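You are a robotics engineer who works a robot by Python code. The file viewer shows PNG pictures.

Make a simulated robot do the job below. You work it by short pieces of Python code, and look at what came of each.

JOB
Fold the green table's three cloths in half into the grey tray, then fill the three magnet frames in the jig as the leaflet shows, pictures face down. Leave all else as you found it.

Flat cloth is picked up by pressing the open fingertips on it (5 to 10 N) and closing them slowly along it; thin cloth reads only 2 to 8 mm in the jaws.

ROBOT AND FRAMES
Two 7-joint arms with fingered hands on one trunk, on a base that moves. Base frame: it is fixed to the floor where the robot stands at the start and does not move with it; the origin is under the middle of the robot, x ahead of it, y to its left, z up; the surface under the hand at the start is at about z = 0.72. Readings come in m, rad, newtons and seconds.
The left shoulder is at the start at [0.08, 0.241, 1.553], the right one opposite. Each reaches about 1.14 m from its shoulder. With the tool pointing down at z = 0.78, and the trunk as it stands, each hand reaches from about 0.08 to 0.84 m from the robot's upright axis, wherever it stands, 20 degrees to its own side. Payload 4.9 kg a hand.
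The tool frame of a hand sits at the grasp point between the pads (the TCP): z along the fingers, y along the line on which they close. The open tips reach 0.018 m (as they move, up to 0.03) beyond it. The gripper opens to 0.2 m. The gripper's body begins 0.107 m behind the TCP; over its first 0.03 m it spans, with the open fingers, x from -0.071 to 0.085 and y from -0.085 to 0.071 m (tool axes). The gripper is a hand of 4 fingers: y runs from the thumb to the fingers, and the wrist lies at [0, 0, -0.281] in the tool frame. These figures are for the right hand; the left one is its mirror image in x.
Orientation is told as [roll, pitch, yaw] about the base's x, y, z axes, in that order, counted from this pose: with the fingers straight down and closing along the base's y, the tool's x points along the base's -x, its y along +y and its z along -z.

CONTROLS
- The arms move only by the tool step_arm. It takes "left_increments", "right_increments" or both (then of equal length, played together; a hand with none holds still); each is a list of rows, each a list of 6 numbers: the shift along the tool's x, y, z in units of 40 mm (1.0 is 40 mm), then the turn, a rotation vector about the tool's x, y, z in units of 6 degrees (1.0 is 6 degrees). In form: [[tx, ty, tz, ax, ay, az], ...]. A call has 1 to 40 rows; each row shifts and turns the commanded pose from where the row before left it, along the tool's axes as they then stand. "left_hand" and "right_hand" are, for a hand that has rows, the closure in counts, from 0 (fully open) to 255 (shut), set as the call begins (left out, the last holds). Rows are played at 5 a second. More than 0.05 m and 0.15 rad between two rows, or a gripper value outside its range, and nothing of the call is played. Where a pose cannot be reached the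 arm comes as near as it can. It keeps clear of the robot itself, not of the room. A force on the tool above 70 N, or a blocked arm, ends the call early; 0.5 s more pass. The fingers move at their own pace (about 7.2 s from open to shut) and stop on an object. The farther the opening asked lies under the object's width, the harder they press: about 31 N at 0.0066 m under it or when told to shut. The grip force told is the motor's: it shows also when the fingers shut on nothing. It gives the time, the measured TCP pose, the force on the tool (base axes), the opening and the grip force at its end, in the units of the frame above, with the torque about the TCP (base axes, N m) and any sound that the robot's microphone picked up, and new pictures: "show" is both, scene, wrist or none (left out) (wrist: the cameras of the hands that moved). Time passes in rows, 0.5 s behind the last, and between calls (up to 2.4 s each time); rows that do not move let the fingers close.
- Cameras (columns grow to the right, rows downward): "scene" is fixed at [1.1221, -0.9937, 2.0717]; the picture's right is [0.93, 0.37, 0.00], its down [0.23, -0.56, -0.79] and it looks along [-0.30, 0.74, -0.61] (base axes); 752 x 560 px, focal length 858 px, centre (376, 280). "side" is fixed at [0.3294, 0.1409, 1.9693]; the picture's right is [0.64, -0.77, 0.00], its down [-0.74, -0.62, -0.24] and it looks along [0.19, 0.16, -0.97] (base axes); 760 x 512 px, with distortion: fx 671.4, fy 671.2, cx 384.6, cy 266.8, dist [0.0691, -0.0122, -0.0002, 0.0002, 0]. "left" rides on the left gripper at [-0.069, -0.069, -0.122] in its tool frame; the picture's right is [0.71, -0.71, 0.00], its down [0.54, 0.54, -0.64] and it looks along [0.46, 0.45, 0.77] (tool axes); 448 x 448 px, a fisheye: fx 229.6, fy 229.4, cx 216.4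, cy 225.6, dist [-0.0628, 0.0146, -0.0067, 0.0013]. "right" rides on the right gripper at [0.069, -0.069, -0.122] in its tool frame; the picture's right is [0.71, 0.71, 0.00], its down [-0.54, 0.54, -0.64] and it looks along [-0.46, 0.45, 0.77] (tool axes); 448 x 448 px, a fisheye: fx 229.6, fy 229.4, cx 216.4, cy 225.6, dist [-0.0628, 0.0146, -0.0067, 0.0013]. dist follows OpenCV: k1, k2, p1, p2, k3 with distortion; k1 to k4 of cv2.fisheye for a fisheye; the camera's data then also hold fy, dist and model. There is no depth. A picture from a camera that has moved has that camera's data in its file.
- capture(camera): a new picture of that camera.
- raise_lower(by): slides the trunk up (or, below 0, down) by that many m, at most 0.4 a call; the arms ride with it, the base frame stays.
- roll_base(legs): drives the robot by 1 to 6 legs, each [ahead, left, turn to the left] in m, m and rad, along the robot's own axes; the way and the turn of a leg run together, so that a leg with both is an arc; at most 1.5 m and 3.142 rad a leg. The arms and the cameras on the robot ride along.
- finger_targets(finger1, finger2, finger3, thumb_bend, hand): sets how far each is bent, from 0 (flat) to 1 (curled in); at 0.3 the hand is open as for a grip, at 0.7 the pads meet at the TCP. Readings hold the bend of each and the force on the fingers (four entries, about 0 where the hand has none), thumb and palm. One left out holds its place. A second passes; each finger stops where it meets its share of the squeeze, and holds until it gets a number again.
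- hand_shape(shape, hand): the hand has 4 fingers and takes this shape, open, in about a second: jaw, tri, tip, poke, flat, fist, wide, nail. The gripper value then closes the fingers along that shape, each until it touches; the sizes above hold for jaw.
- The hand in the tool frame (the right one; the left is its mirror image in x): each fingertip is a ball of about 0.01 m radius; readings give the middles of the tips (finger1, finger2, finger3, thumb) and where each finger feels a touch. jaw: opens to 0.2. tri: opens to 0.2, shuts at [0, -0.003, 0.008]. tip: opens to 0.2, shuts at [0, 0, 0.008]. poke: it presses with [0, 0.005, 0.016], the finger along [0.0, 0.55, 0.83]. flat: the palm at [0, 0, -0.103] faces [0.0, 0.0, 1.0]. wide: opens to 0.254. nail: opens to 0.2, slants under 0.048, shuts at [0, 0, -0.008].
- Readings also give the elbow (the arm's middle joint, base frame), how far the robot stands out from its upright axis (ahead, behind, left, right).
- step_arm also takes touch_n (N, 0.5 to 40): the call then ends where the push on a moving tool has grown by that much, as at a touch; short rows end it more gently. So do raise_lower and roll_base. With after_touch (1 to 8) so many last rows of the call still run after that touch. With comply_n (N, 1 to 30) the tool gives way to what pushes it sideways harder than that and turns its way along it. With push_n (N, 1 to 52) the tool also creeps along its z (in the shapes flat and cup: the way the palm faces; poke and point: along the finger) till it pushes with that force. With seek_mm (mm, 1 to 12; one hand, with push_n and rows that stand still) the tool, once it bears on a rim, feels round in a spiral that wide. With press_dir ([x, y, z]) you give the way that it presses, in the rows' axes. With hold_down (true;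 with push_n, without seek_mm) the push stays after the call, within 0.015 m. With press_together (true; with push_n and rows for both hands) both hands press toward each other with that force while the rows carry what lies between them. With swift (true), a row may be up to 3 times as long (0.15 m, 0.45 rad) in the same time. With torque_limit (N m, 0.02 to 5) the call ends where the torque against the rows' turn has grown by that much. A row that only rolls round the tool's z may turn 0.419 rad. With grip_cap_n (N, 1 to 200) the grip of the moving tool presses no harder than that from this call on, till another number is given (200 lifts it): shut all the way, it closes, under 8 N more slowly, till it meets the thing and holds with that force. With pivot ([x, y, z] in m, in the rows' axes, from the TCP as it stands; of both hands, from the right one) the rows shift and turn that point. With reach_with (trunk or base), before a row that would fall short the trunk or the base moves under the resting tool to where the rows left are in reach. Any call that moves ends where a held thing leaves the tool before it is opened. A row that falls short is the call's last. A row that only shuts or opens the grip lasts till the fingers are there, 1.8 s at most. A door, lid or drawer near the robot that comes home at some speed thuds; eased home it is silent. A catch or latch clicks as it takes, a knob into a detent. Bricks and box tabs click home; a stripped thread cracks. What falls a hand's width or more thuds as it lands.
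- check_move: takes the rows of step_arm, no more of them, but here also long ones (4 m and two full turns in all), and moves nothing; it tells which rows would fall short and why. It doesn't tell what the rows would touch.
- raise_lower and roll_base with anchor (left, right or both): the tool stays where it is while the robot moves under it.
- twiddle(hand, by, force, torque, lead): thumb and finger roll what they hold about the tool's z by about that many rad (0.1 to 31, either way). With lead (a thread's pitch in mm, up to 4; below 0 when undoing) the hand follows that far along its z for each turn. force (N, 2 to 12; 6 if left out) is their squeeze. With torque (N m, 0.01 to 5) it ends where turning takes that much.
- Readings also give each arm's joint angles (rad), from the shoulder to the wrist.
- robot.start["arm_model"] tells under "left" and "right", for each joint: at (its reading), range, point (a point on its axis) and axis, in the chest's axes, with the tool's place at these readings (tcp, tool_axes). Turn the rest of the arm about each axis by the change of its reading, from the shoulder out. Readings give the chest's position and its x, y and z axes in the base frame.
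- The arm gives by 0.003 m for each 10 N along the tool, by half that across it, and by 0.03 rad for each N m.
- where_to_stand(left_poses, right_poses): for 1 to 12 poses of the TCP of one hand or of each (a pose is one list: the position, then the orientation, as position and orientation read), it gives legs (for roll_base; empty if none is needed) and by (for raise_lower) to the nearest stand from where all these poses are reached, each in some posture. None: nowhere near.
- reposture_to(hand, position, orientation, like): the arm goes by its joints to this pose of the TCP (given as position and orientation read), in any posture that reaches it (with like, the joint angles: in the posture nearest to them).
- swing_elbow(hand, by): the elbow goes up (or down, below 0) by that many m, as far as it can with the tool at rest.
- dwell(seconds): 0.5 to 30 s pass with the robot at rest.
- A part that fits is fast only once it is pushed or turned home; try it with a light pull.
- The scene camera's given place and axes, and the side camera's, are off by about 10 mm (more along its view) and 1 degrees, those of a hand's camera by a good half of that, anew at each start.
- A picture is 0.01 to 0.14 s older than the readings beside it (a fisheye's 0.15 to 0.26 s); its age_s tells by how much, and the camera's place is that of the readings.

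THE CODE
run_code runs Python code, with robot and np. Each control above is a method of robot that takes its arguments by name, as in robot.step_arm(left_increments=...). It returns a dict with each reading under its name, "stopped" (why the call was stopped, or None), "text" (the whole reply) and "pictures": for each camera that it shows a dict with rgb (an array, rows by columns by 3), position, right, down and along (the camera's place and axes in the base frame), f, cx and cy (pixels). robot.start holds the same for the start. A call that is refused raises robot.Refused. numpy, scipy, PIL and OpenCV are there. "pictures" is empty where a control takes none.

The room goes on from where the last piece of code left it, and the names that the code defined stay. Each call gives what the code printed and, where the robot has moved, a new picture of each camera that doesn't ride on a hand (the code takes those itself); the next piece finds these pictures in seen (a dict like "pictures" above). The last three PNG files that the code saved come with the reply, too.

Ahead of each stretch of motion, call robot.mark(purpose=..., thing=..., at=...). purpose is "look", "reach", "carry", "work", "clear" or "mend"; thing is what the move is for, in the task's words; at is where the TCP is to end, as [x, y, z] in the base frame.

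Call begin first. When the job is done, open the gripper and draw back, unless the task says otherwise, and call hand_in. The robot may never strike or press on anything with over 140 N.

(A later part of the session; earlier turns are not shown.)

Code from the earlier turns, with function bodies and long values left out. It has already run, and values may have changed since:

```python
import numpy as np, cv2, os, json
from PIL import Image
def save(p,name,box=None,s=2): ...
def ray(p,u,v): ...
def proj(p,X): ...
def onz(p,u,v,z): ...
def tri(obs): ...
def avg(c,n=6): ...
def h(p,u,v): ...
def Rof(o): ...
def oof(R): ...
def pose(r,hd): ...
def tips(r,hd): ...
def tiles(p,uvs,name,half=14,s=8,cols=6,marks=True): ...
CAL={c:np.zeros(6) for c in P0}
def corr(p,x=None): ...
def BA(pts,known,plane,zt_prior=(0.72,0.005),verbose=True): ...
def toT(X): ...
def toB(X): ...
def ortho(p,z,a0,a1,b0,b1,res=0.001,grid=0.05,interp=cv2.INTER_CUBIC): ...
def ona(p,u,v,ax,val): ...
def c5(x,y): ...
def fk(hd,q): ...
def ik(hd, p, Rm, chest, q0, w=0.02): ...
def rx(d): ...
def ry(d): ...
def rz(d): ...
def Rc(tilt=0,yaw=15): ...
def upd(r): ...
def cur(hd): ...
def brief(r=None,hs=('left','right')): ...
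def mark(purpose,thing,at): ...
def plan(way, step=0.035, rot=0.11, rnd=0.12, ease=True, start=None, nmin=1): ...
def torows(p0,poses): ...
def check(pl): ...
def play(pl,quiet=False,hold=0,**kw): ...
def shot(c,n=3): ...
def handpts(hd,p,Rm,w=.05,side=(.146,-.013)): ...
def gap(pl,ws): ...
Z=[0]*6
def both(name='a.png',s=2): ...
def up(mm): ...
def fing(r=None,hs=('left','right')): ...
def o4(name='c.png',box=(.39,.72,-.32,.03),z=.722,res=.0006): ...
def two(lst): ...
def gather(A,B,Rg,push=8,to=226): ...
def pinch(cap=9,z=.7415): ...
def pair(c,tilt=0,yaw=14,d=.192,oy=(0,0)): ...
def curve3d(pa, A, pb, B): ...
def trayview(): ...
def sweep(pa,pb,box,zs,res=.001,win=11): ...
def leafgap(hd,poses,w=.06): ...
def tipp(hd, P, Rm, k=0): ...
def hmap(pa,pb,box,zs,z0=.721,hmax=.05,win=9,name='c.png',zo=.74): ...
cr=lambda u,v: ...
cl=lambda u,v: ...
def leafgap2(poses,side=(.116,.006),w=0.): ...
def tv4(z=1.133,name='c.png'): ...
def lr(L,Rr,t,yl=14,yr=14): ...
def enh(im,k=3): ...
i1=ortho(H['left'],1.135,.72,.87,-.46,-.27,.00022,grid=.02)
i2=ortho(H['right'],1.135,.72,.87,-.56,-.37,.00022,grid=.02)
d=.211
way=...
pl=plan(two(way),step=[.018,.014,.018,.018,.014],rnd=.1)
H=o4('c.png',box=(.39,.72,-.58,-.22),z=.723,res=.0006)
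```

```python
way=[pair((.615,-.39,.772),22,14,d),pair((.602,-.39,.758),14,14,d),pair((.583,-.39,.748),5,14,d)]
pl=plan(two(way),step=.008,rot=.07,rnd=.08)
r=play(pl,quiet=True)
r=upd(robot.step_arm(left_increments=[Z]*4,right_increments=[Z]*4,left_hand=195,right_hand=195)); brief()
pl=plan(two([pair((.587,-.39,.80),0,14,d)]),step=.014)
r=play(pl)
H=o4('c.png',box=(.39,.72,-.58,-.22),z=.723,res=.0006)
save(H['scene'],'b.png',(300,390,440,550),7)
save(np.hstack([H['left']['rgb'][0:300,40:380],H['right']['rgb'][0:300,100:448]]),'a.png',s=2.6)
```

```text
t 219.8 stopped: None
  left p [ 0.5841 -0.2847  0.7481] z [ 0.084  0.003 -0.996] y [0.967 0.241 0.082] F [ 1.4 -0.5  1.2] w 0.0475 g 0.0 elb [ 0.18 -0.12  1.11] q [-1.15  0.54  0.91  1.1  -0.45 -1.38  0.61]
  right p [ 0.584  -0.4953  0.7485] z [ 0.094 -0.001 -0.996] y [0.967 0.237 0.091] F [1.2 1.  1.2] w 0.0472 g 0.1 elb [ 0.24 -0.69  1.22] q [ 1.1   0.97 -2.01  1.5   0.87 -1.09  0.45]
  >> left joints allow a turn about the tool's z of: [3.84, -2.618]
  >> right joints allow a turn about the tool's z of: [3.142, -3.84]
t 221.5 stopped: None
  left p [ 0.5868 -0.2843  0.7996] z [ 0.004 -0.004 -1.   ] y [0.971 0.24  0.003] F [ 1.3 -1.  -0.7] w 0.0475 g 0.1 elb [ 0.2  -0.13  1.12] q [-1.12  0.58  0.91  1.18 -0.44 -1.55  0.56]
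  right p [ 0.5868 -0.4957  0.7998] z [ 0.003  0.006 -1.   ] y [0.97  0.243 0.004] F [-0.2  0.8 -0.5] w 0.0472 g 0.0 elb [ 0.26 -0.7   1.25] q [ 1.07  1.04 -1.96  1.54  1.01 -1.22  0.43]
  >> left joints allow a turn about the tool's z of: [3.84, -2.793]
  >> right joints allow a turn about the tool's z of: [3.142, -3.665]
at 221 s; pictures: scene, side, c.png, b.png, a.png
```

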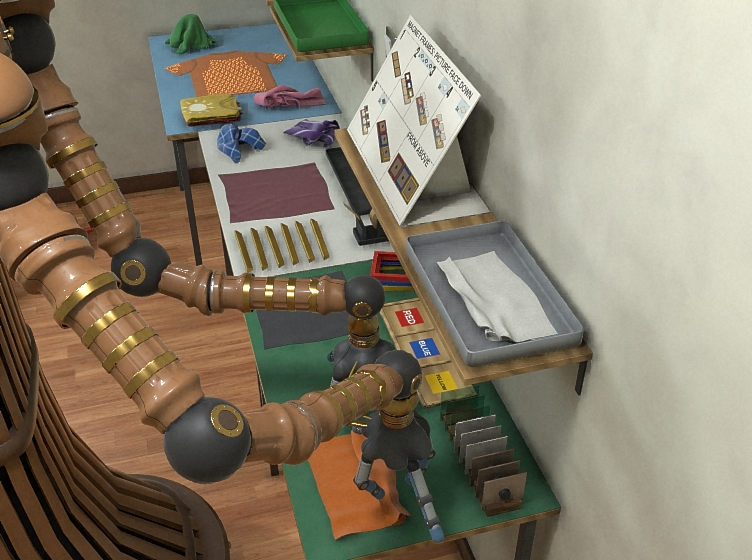

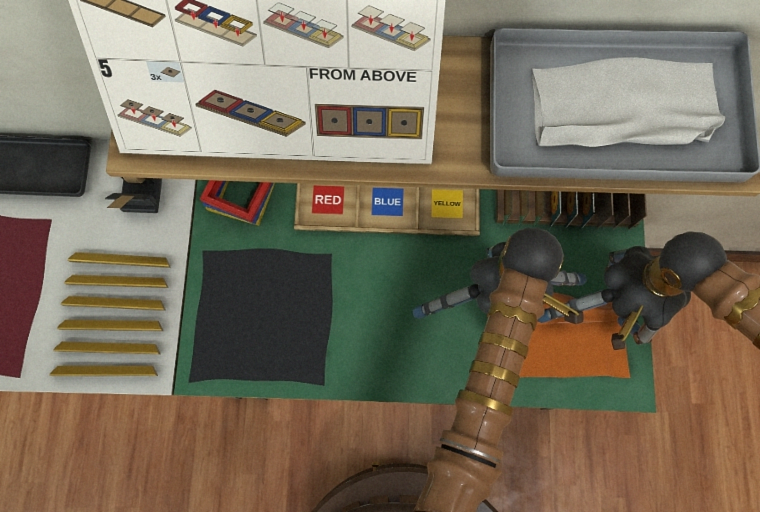

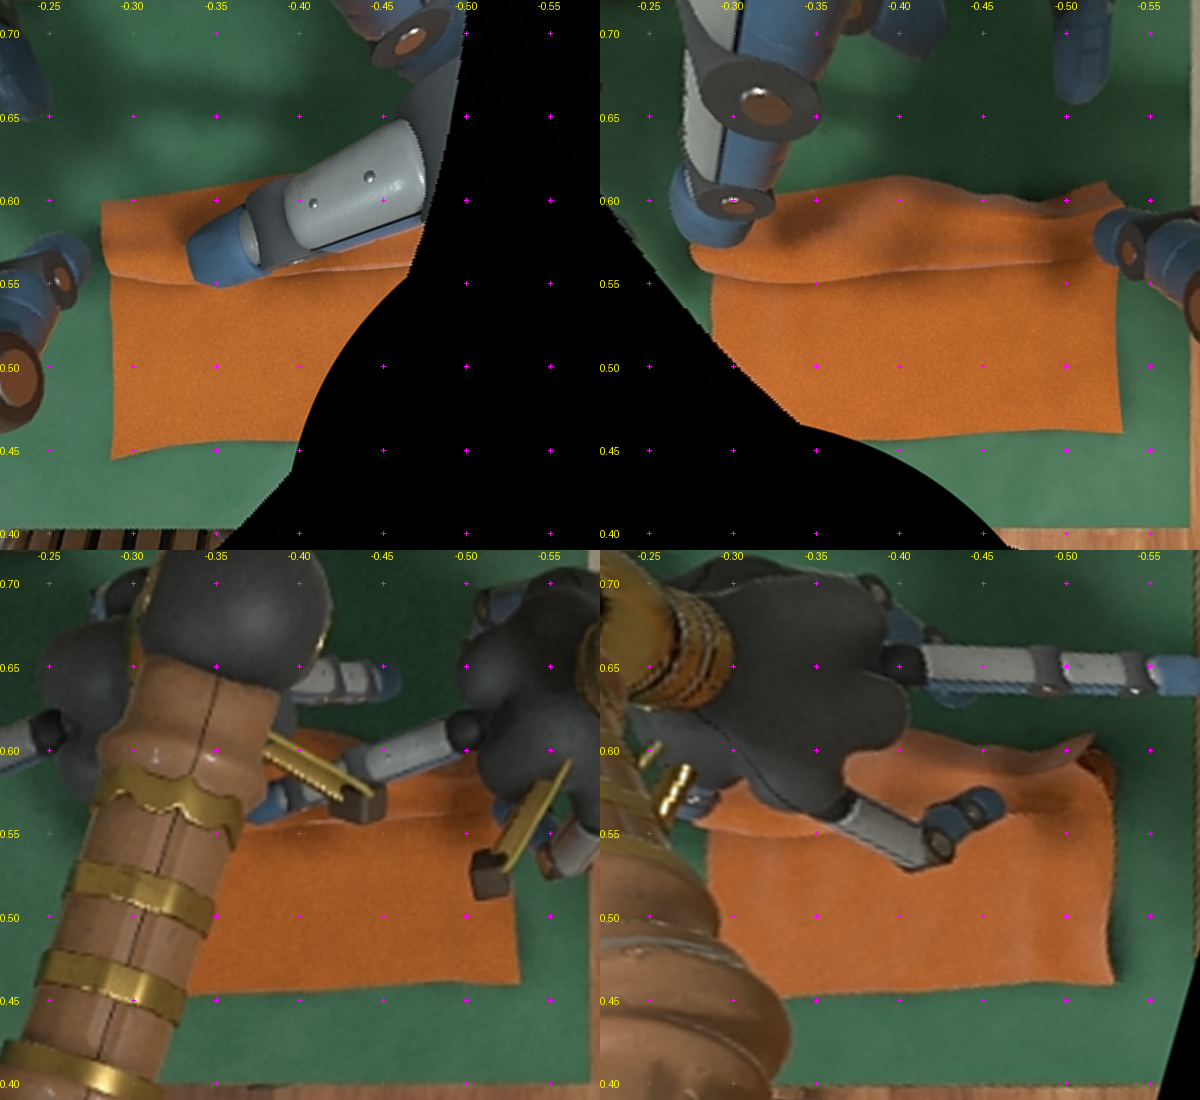

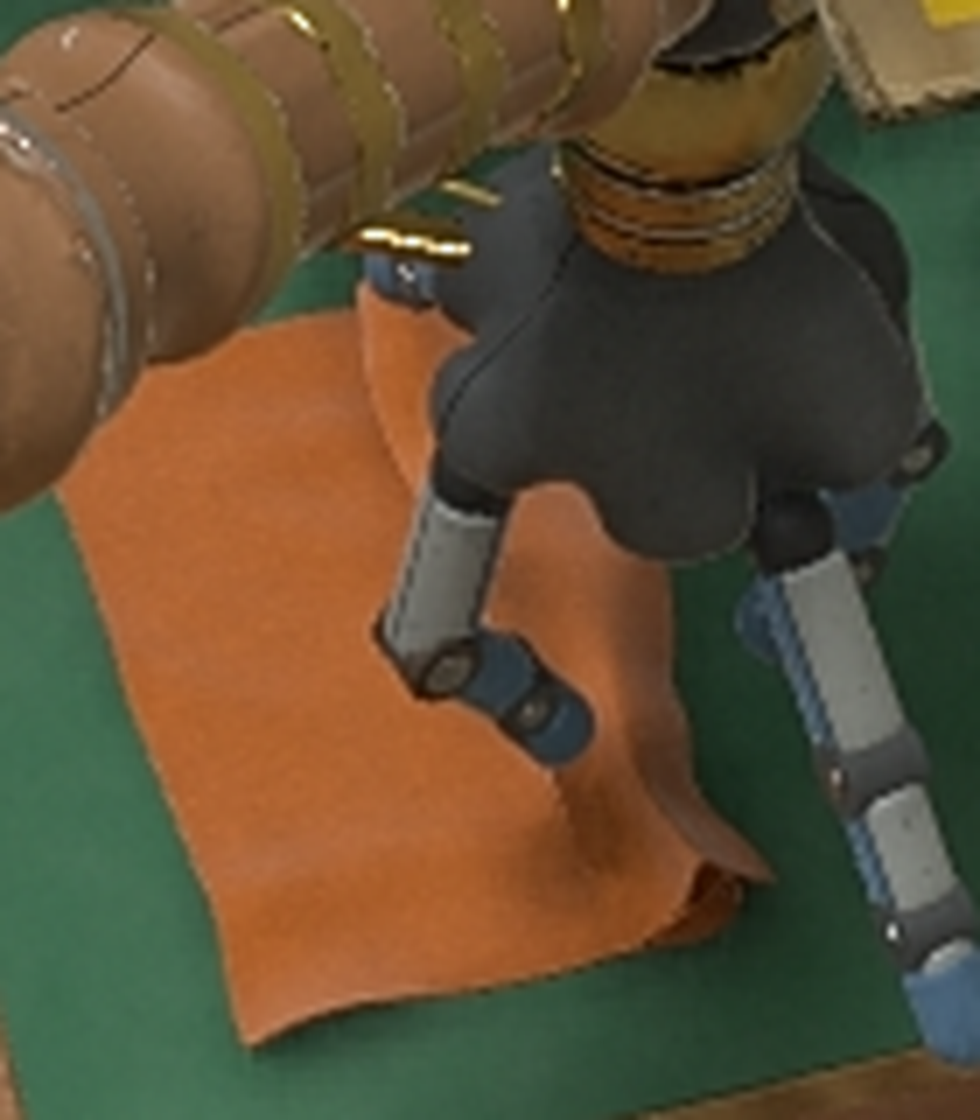

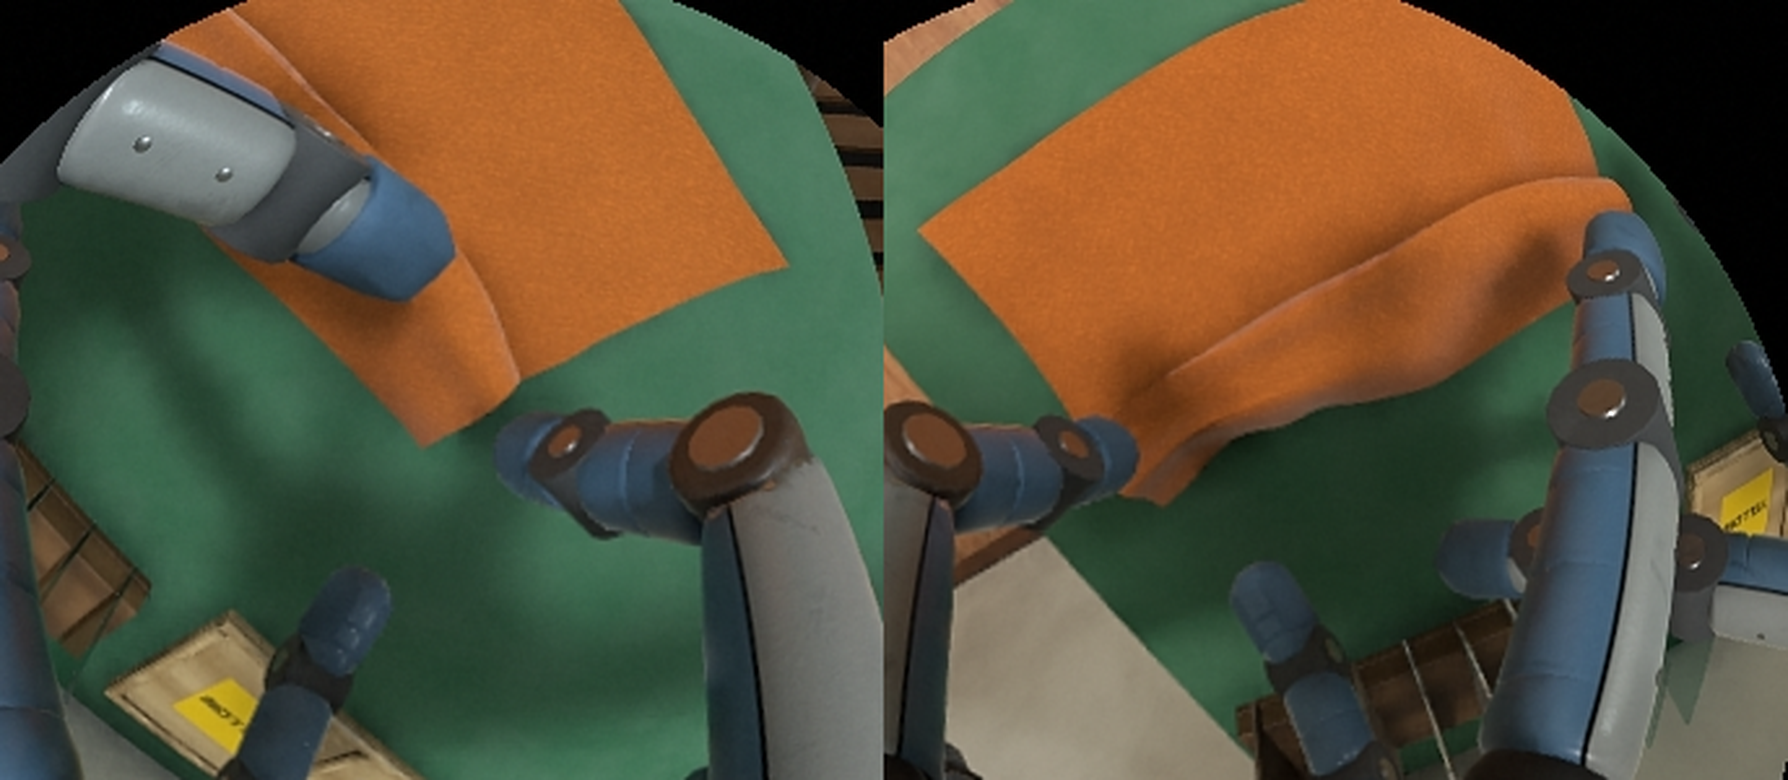

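```python
H={c:shot(c,20) for c in CAL}; C={c:corr(H[c]) for c in H}
i1=ortho(H['left'],.724,.52,.64,-.42,-.26,.00018,grid=.02); i2=ortho(H['right'],.724,.52,.64,-.55,-.39,.00018,grid=.02)
Image.fromarray(np.vstack([np.hstack([i1,i2]),np.hstack([enh(i1),enh(i2)])])).save('c.png')
save(H['scene'],'b.png',(375,490,420,535),22)
```

```text
at 221 s; pictures: c.png, b.png
```

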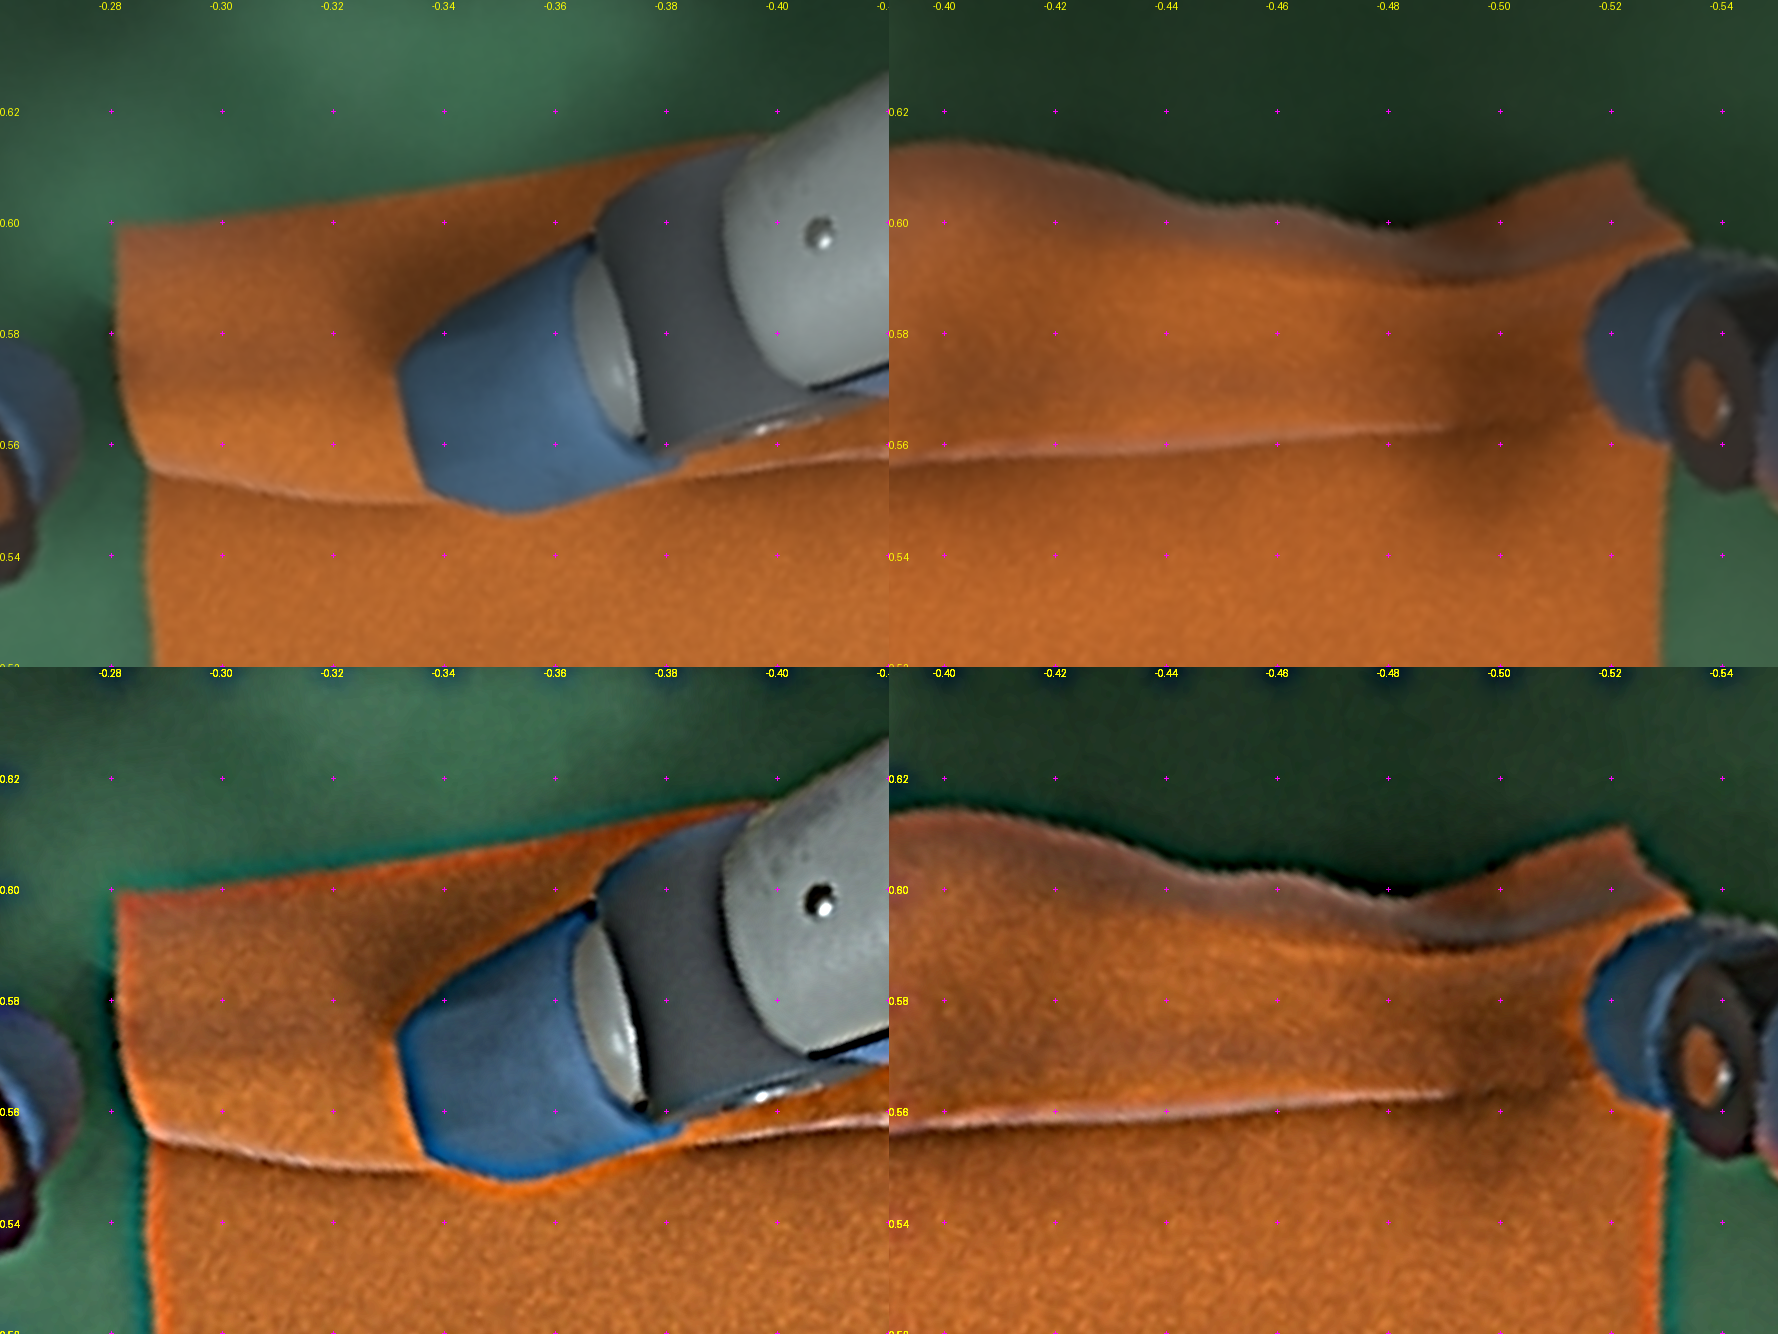

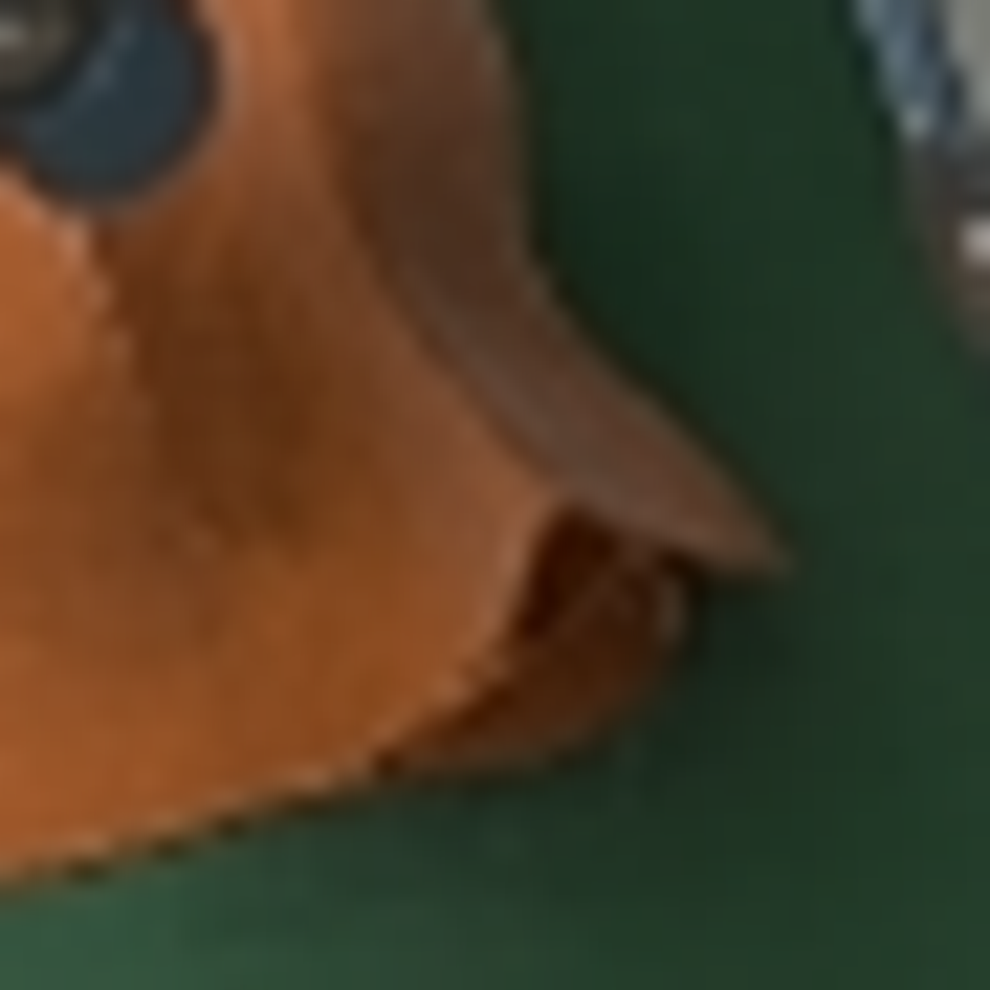

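```python
Rg=Rc(0,8); y=Rg[:,1]
PL=np.array([.581,-.299,.742])-y*.0335; PR=np.array([.586,-.507,.742])-y*.0335
pl=plan({'left':[(PL+[0,0,.025],Rg),(PL,Rg)],'right':[(PR+[0,0,.025],Rg),(PR,Rg)]},step=[.016,.009])
print(gap(pl,[.047]).min())
mark('mend','orange cloth',(.60,-.40,.74))
r=play(pl,quiet=True)
r=upd(robot.step_arm(left_increments=[Z]*4,right_increments=[Z]*4,push_n=7)); brief()
row=[0,.00278/.04,0,0,0,0]
r=upd(robot.step_arm(left_increments=[row]*9,right_increments=[row]*9,push_n=7,left_hand=131,right_hand=131)); brief(); fing()
H=o4('c.png',box=(.39,.72,-.58,-.22),z=.723,res=.0006)
save(np.hstack([H['left']['rgb'][0:330,40:380],H['right']['rgb'][0:330,100:448]]),'a.png',s=2.6)
```

```text
-0.002
t 224.8 stopped: None
  left p [ 0.5482 -0.3041  0.7426] z [ 0.009  0.001 -1.   ] y [0.99  0.142 0.009] F [ 2.  -0.3  7.7] w 0.0461 g 0.0 elb [ 0.18 -0.13  1.11] q [-1.18  0.54  0.91  1.09 -0.42 -1.44  0.55]
  right p [ 0.5534 -0.5115  0.7412] z [-0.002 -0.    -1.   ] y [ 0.99   0.142 -0.002] F [-1.4 -1.1  5.4] w 0.0477 g 0.0 elb [ 0.23 -0.7   1.22] q [ 1.13  0.96 -2.02  1.48  0.94 -1.15  0.49]
  >> left joints allow a turn about the tool's z of: [3.84, -2.793]
  >> right joints allow a turn about the tool's z of: [3.142, -3.665]
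t 227.1 stopped: None
  left p [ 0.5704 -0.3011  0.739 ] z [-0.011  0.    -1.   ] y [ 0.99   0.139 -0.011] F [-5.2  0.5  9.9] w 0.081 g 1.1 elb [ 0.21 -0.13  1.13] q [-1.08  0.6   0.89  0.97 -0.45 -1.41  0.52]
  right p [ 0.5753 -0.5085  0.7389] z [-0.016 -0.002 -1.   ] y [ 0.99   0.142 -0.016] F [-4.  -0.9  9.1] w 0.0808 g 0.8 elb [ 0.25 -0.68  1.21] q [ 1.06  0.96 -1.97  1.4   0.98 -1.16  0.45]
  >> left joints allow a turn about the tool's z of: [3.84, -2.618]
  >> right joints allow a turn about the tool's z of: [3.142, -3.665]
   left ff [0.0, 0.1, 0.1, 0.0, 7.9, 0.1] tips [[-0.1368, 0.0004, -0.0058], [0.0001, 0.0498, 0.0071], [0.1369, -0.0006, -0.0068], [-0.0002, -0.047, 0.008]]
   right ff [0.0, 0.1, 0.1, 0.0, 0.0, 0.1] tips [[0.1374, -0.0002, -0.0061], [-0.0012, 0.0496, 0.007], [-0.136, -0.0002, -0.0038], [-0.0008, -0.0485, 0.008]]
at 227 s; pictures: scene, side, c.png, a.png
```

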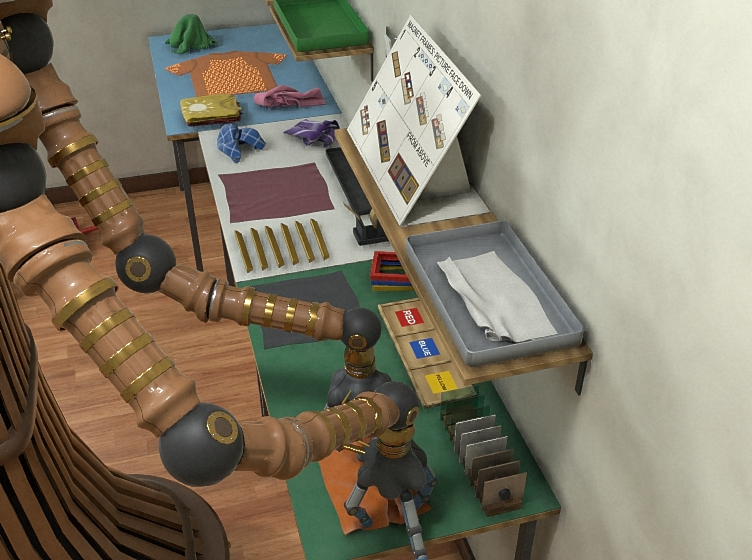

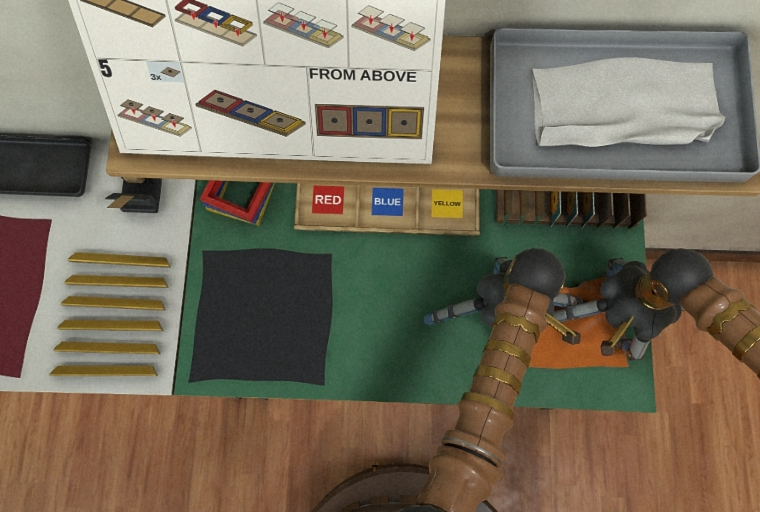

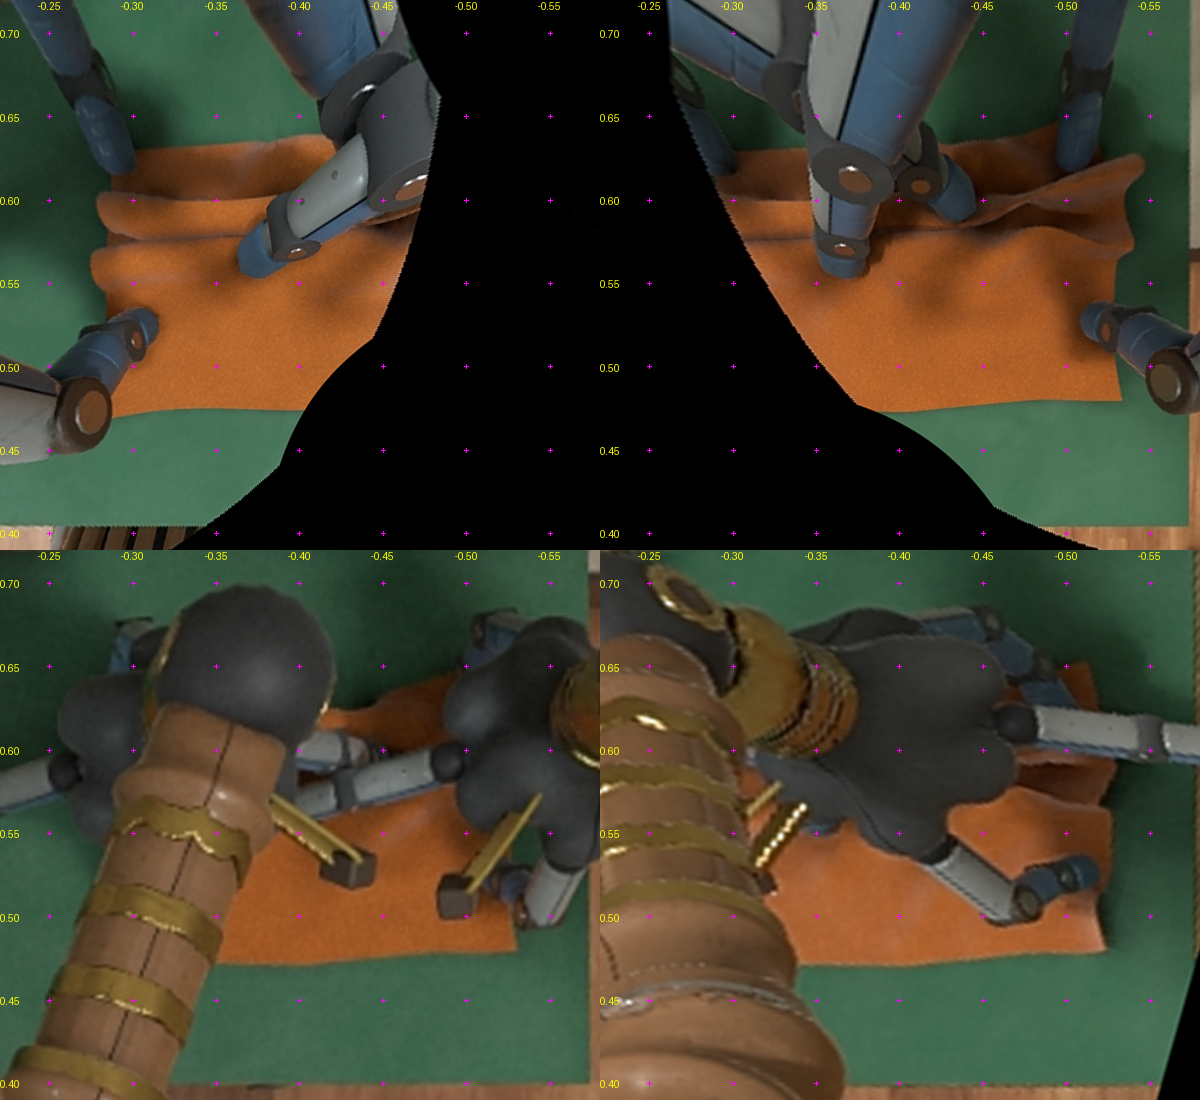

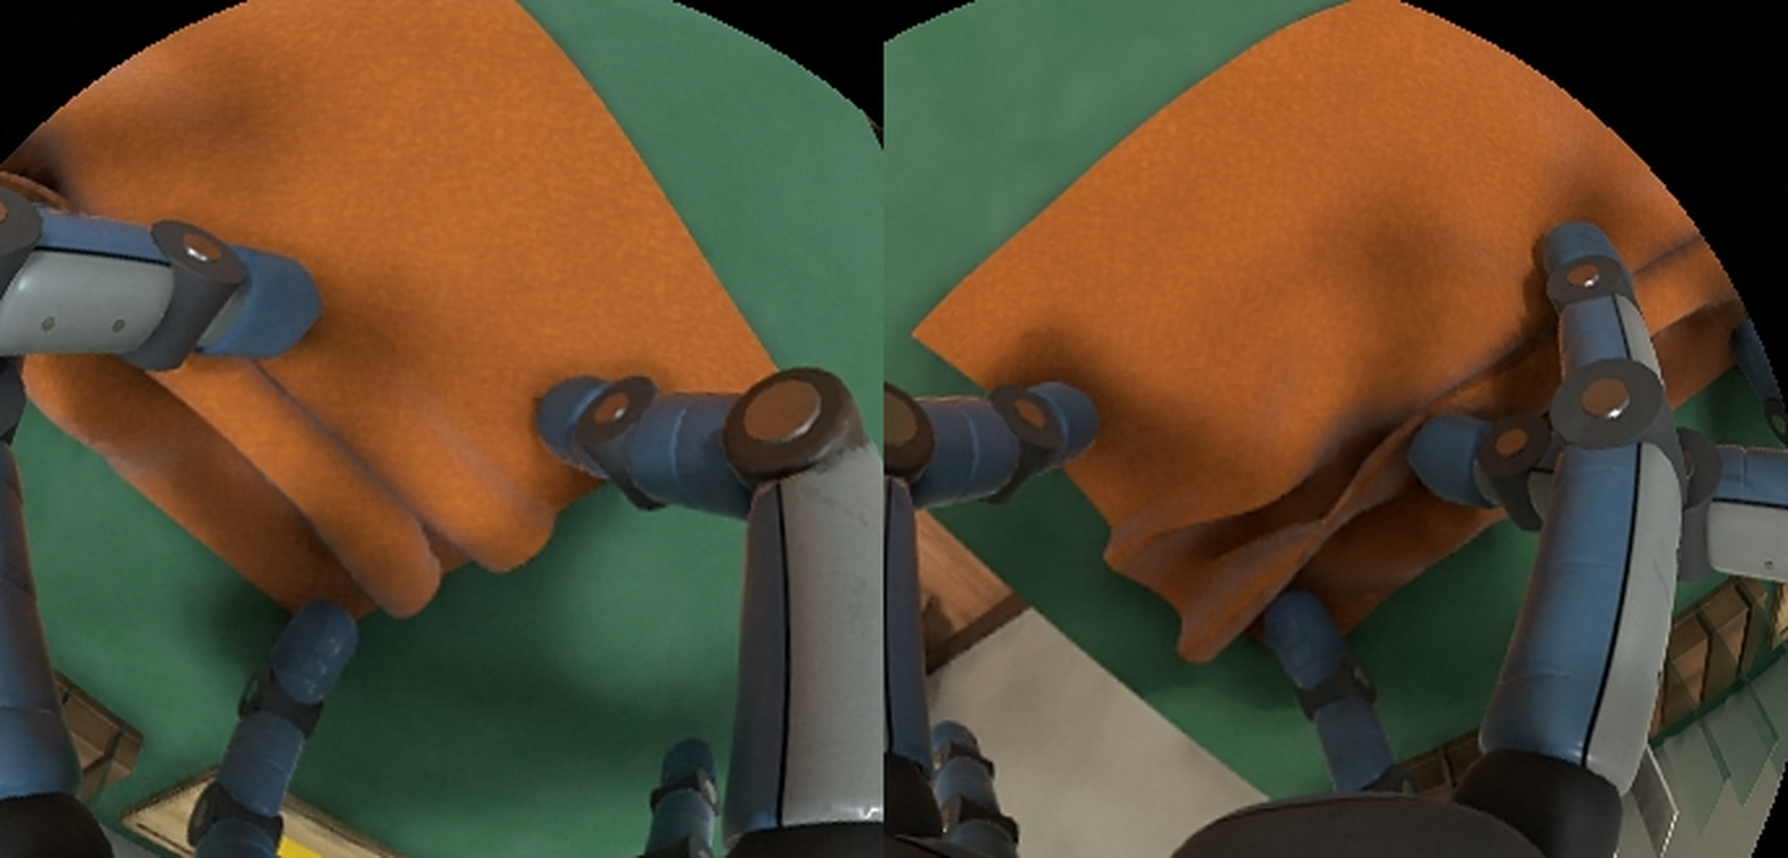

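```python
rl=[0,-.0007/.04,0,0,0,0]; rr=[0,-.0013/.04,0,0,0,0]
r=upd(robot.step_arm(left_increments=[rl]*14,right_increments=[rr]*14,push_n=6,left_hand=60,right_hand=60,grip_cap_n=14)); brief(); fing()
H=o4('c.png',box=(.39,.72,-.58,-.22),z=.723,res=.0006)
save(np.hstack([H['left']['rgb'],H['right']['rgb']]),'a.png',s=2)
```

```text
t 230.4 stopped: None
  left p [ 0.5642 -0.3019  0.7394] z [ 0.007  0.001 -1.   ] y [0.99  0.142 0.007] F [5.1 0.4 4. ] w 0.1132 g 0.3 elb [ 0.19 -0.13  1.12] q [-1.12  0.57  0.89  1.02 -0.44 -1.41  0.53]
  right p [ 0.5609 -0.5106  0.7389] z [ 0.003  0.    -1.   ] y [0.99  0.142 0.003] F [3.3 0.1 6.1] w 0.1121 g 1.0 elb [ 0.24 -0.69  1.21] q [ 1.12  0.96 -2.    1.46  0.94 -1.15  0.47]
  >> left joints allow a turn about the tool's z of: [3.84, -2.793]
  >> right joints allow a turn about the tool's z of: [3.142, -3.665]
   left ff [0.0, 1.6, 0.1, 0.0, 0.9, 0.0] tips [[-0.1425, 0.0003, -0.0092], [0.0006, 0.0725, 0.0075], [0.1422, 0.0, -0.0093], [-0.0002, -0.0602, 0.0077]]
   right ff [0.0, 3.4, 0.1, 0.0, 0.4, 0.0] tips [[0.1403, 0.0002, -0.0079], [0.0002, 0.0708, 0.0074], [-0.142, -0.0001, -0.0097], [-0.0003, -0.0595, 0.0078]]
at 230 s; pictures: scene, side, c.png, a.png
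```

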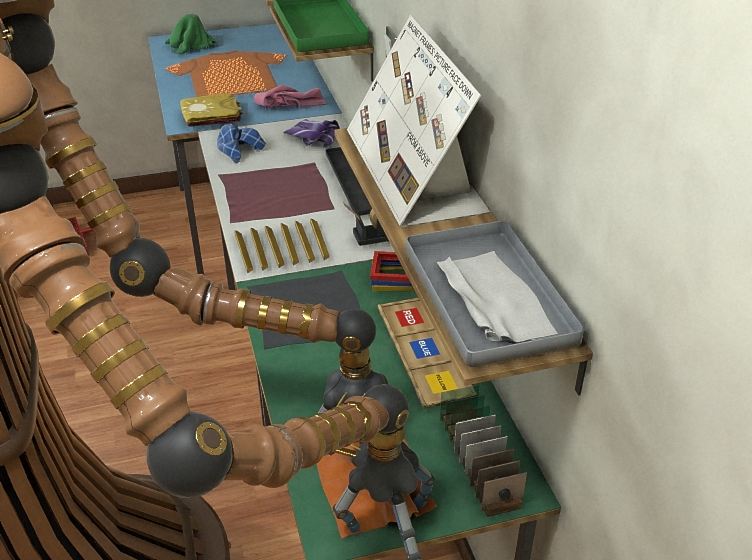

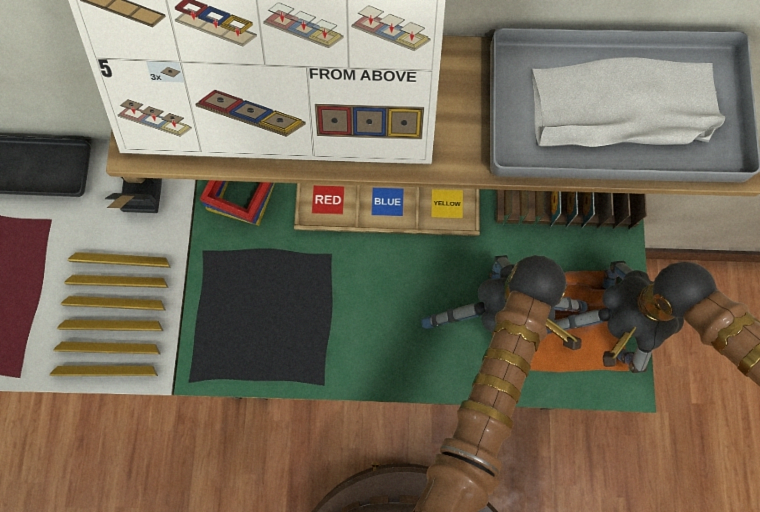

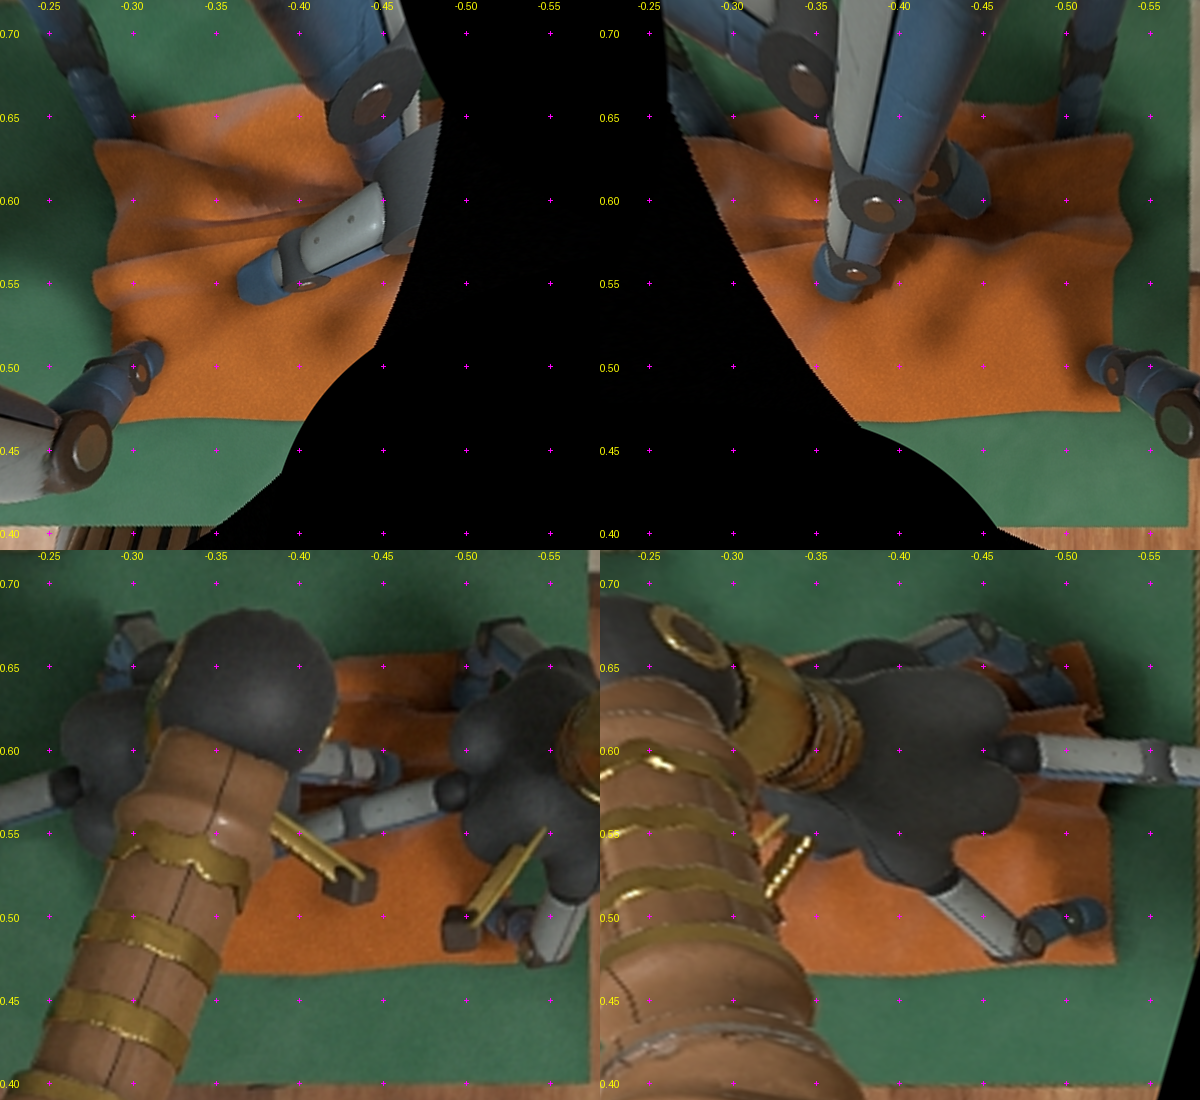

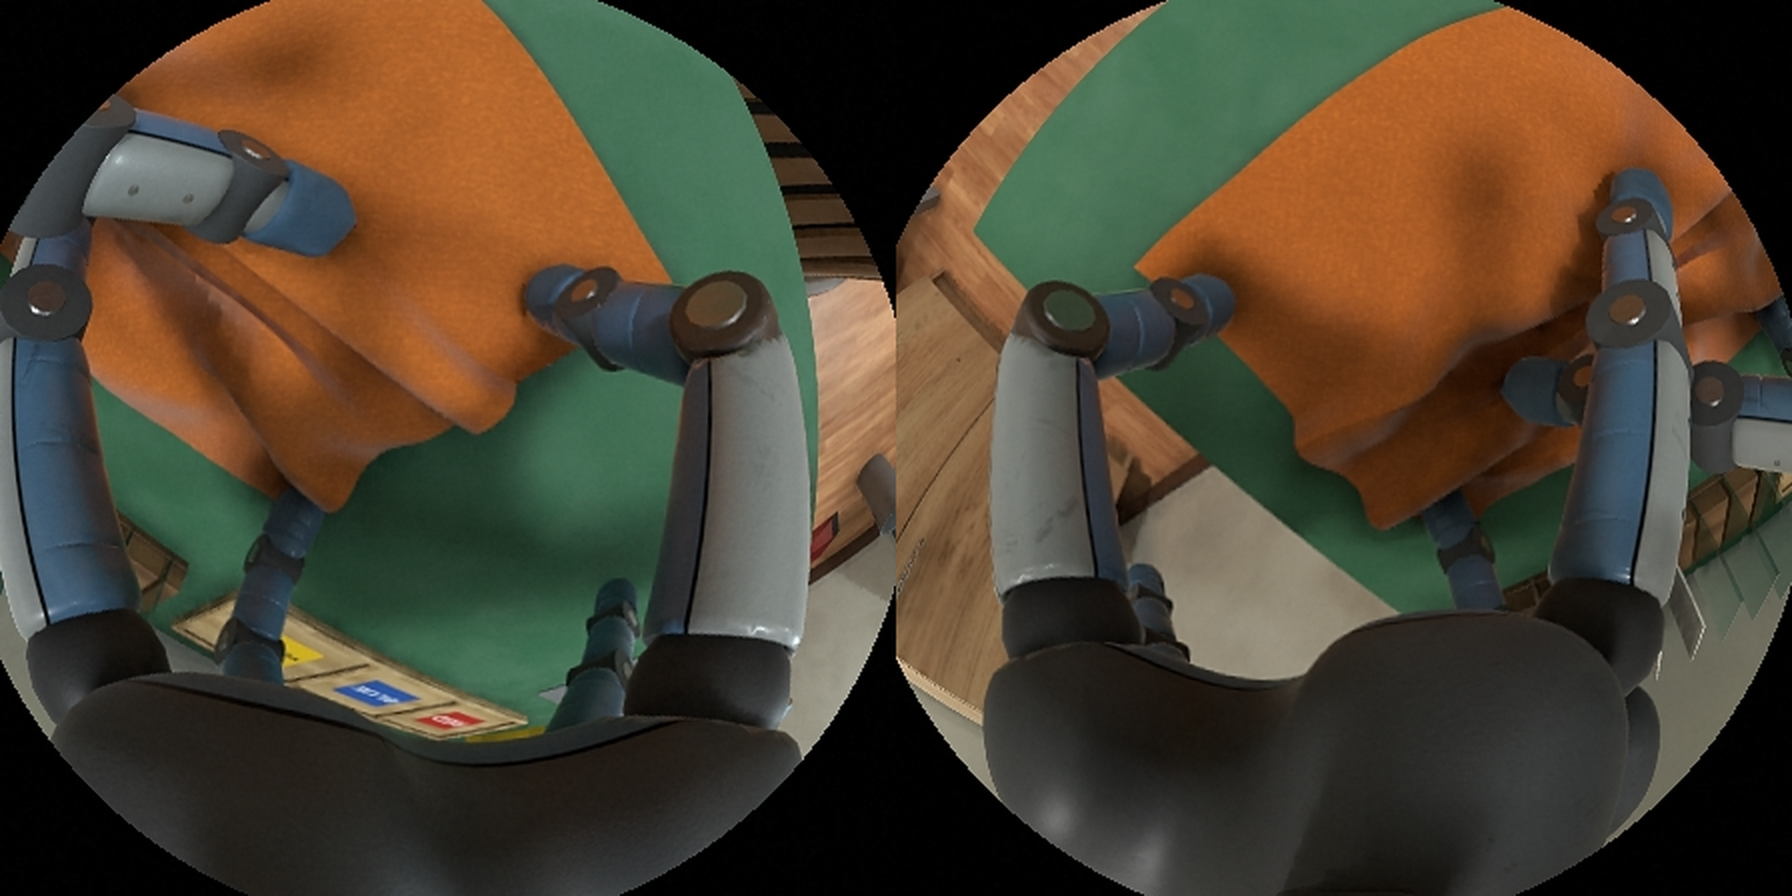

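```python
r=upd(robot.step_arm(left_increments=[Z]*16,right_increments=[Z]*16,push_n=7,left_hand=20,right_hand=20,grip_cap_n=25)); brief(); fing()
H=o4('c.png',box=(.39,.72,-.58,-.22),z=.723,res=.0006)
save(np.hstack([H['left']['rgb'],H['right']['rgb']]),'a.png',s=2)
```

```text
t 234.6 stopped: None
  left p [ 0.5634 -0.3019  0.7395] z [ 0.005  0.001 -1.   ] y [0.99  0.141 0.005] F [3.2 1.  7.3] w 0.1368 g 1.0 elb [ 0.19 -0.13  1.12] q [-1.12  0.57  0.89  1.02 -0.44 -1.41  0.53]
  right p [ 0.5599 -0.5105  0.7393] z [ 0.003  0.    -1.   ] y [0.99  0.142 0.003] F [-1.   0.7  7.5] w 0.1418 g 0.2 elb [ 0.24 -0.69  1.21] q [ 1.12  0.95 -2.    1.46  0.94 -1.15  0.47]
  >> left joints allow a turn about the tool's z of: [3.84, -2.793]
  >> right joints allow a turn about the tool's z of: [3.142, -3.665]
   left ff [0.0, 0.0, 0.0, 0.0, 0.0, 0.0] tips [[-0.143, 0.0002, -0.0108], [-0.0001, 0.0805, 0.0084], [0.1422, 0.0, -0.0093], [0.0004, -0.075, 0.0078]]
   right ff [0.1, 0.1, 0.0, 0.0, 0.1, 0.0] tips [[0.1403, 0.0002, -0.0079], [-0.0007, 0.0832, 0.0078], [-0.1389, -0.0003, -0.0067], [0.0001, -0.0762, 0.0089]]
at 235 s; pictures: scene, side, c.png, a.png
```

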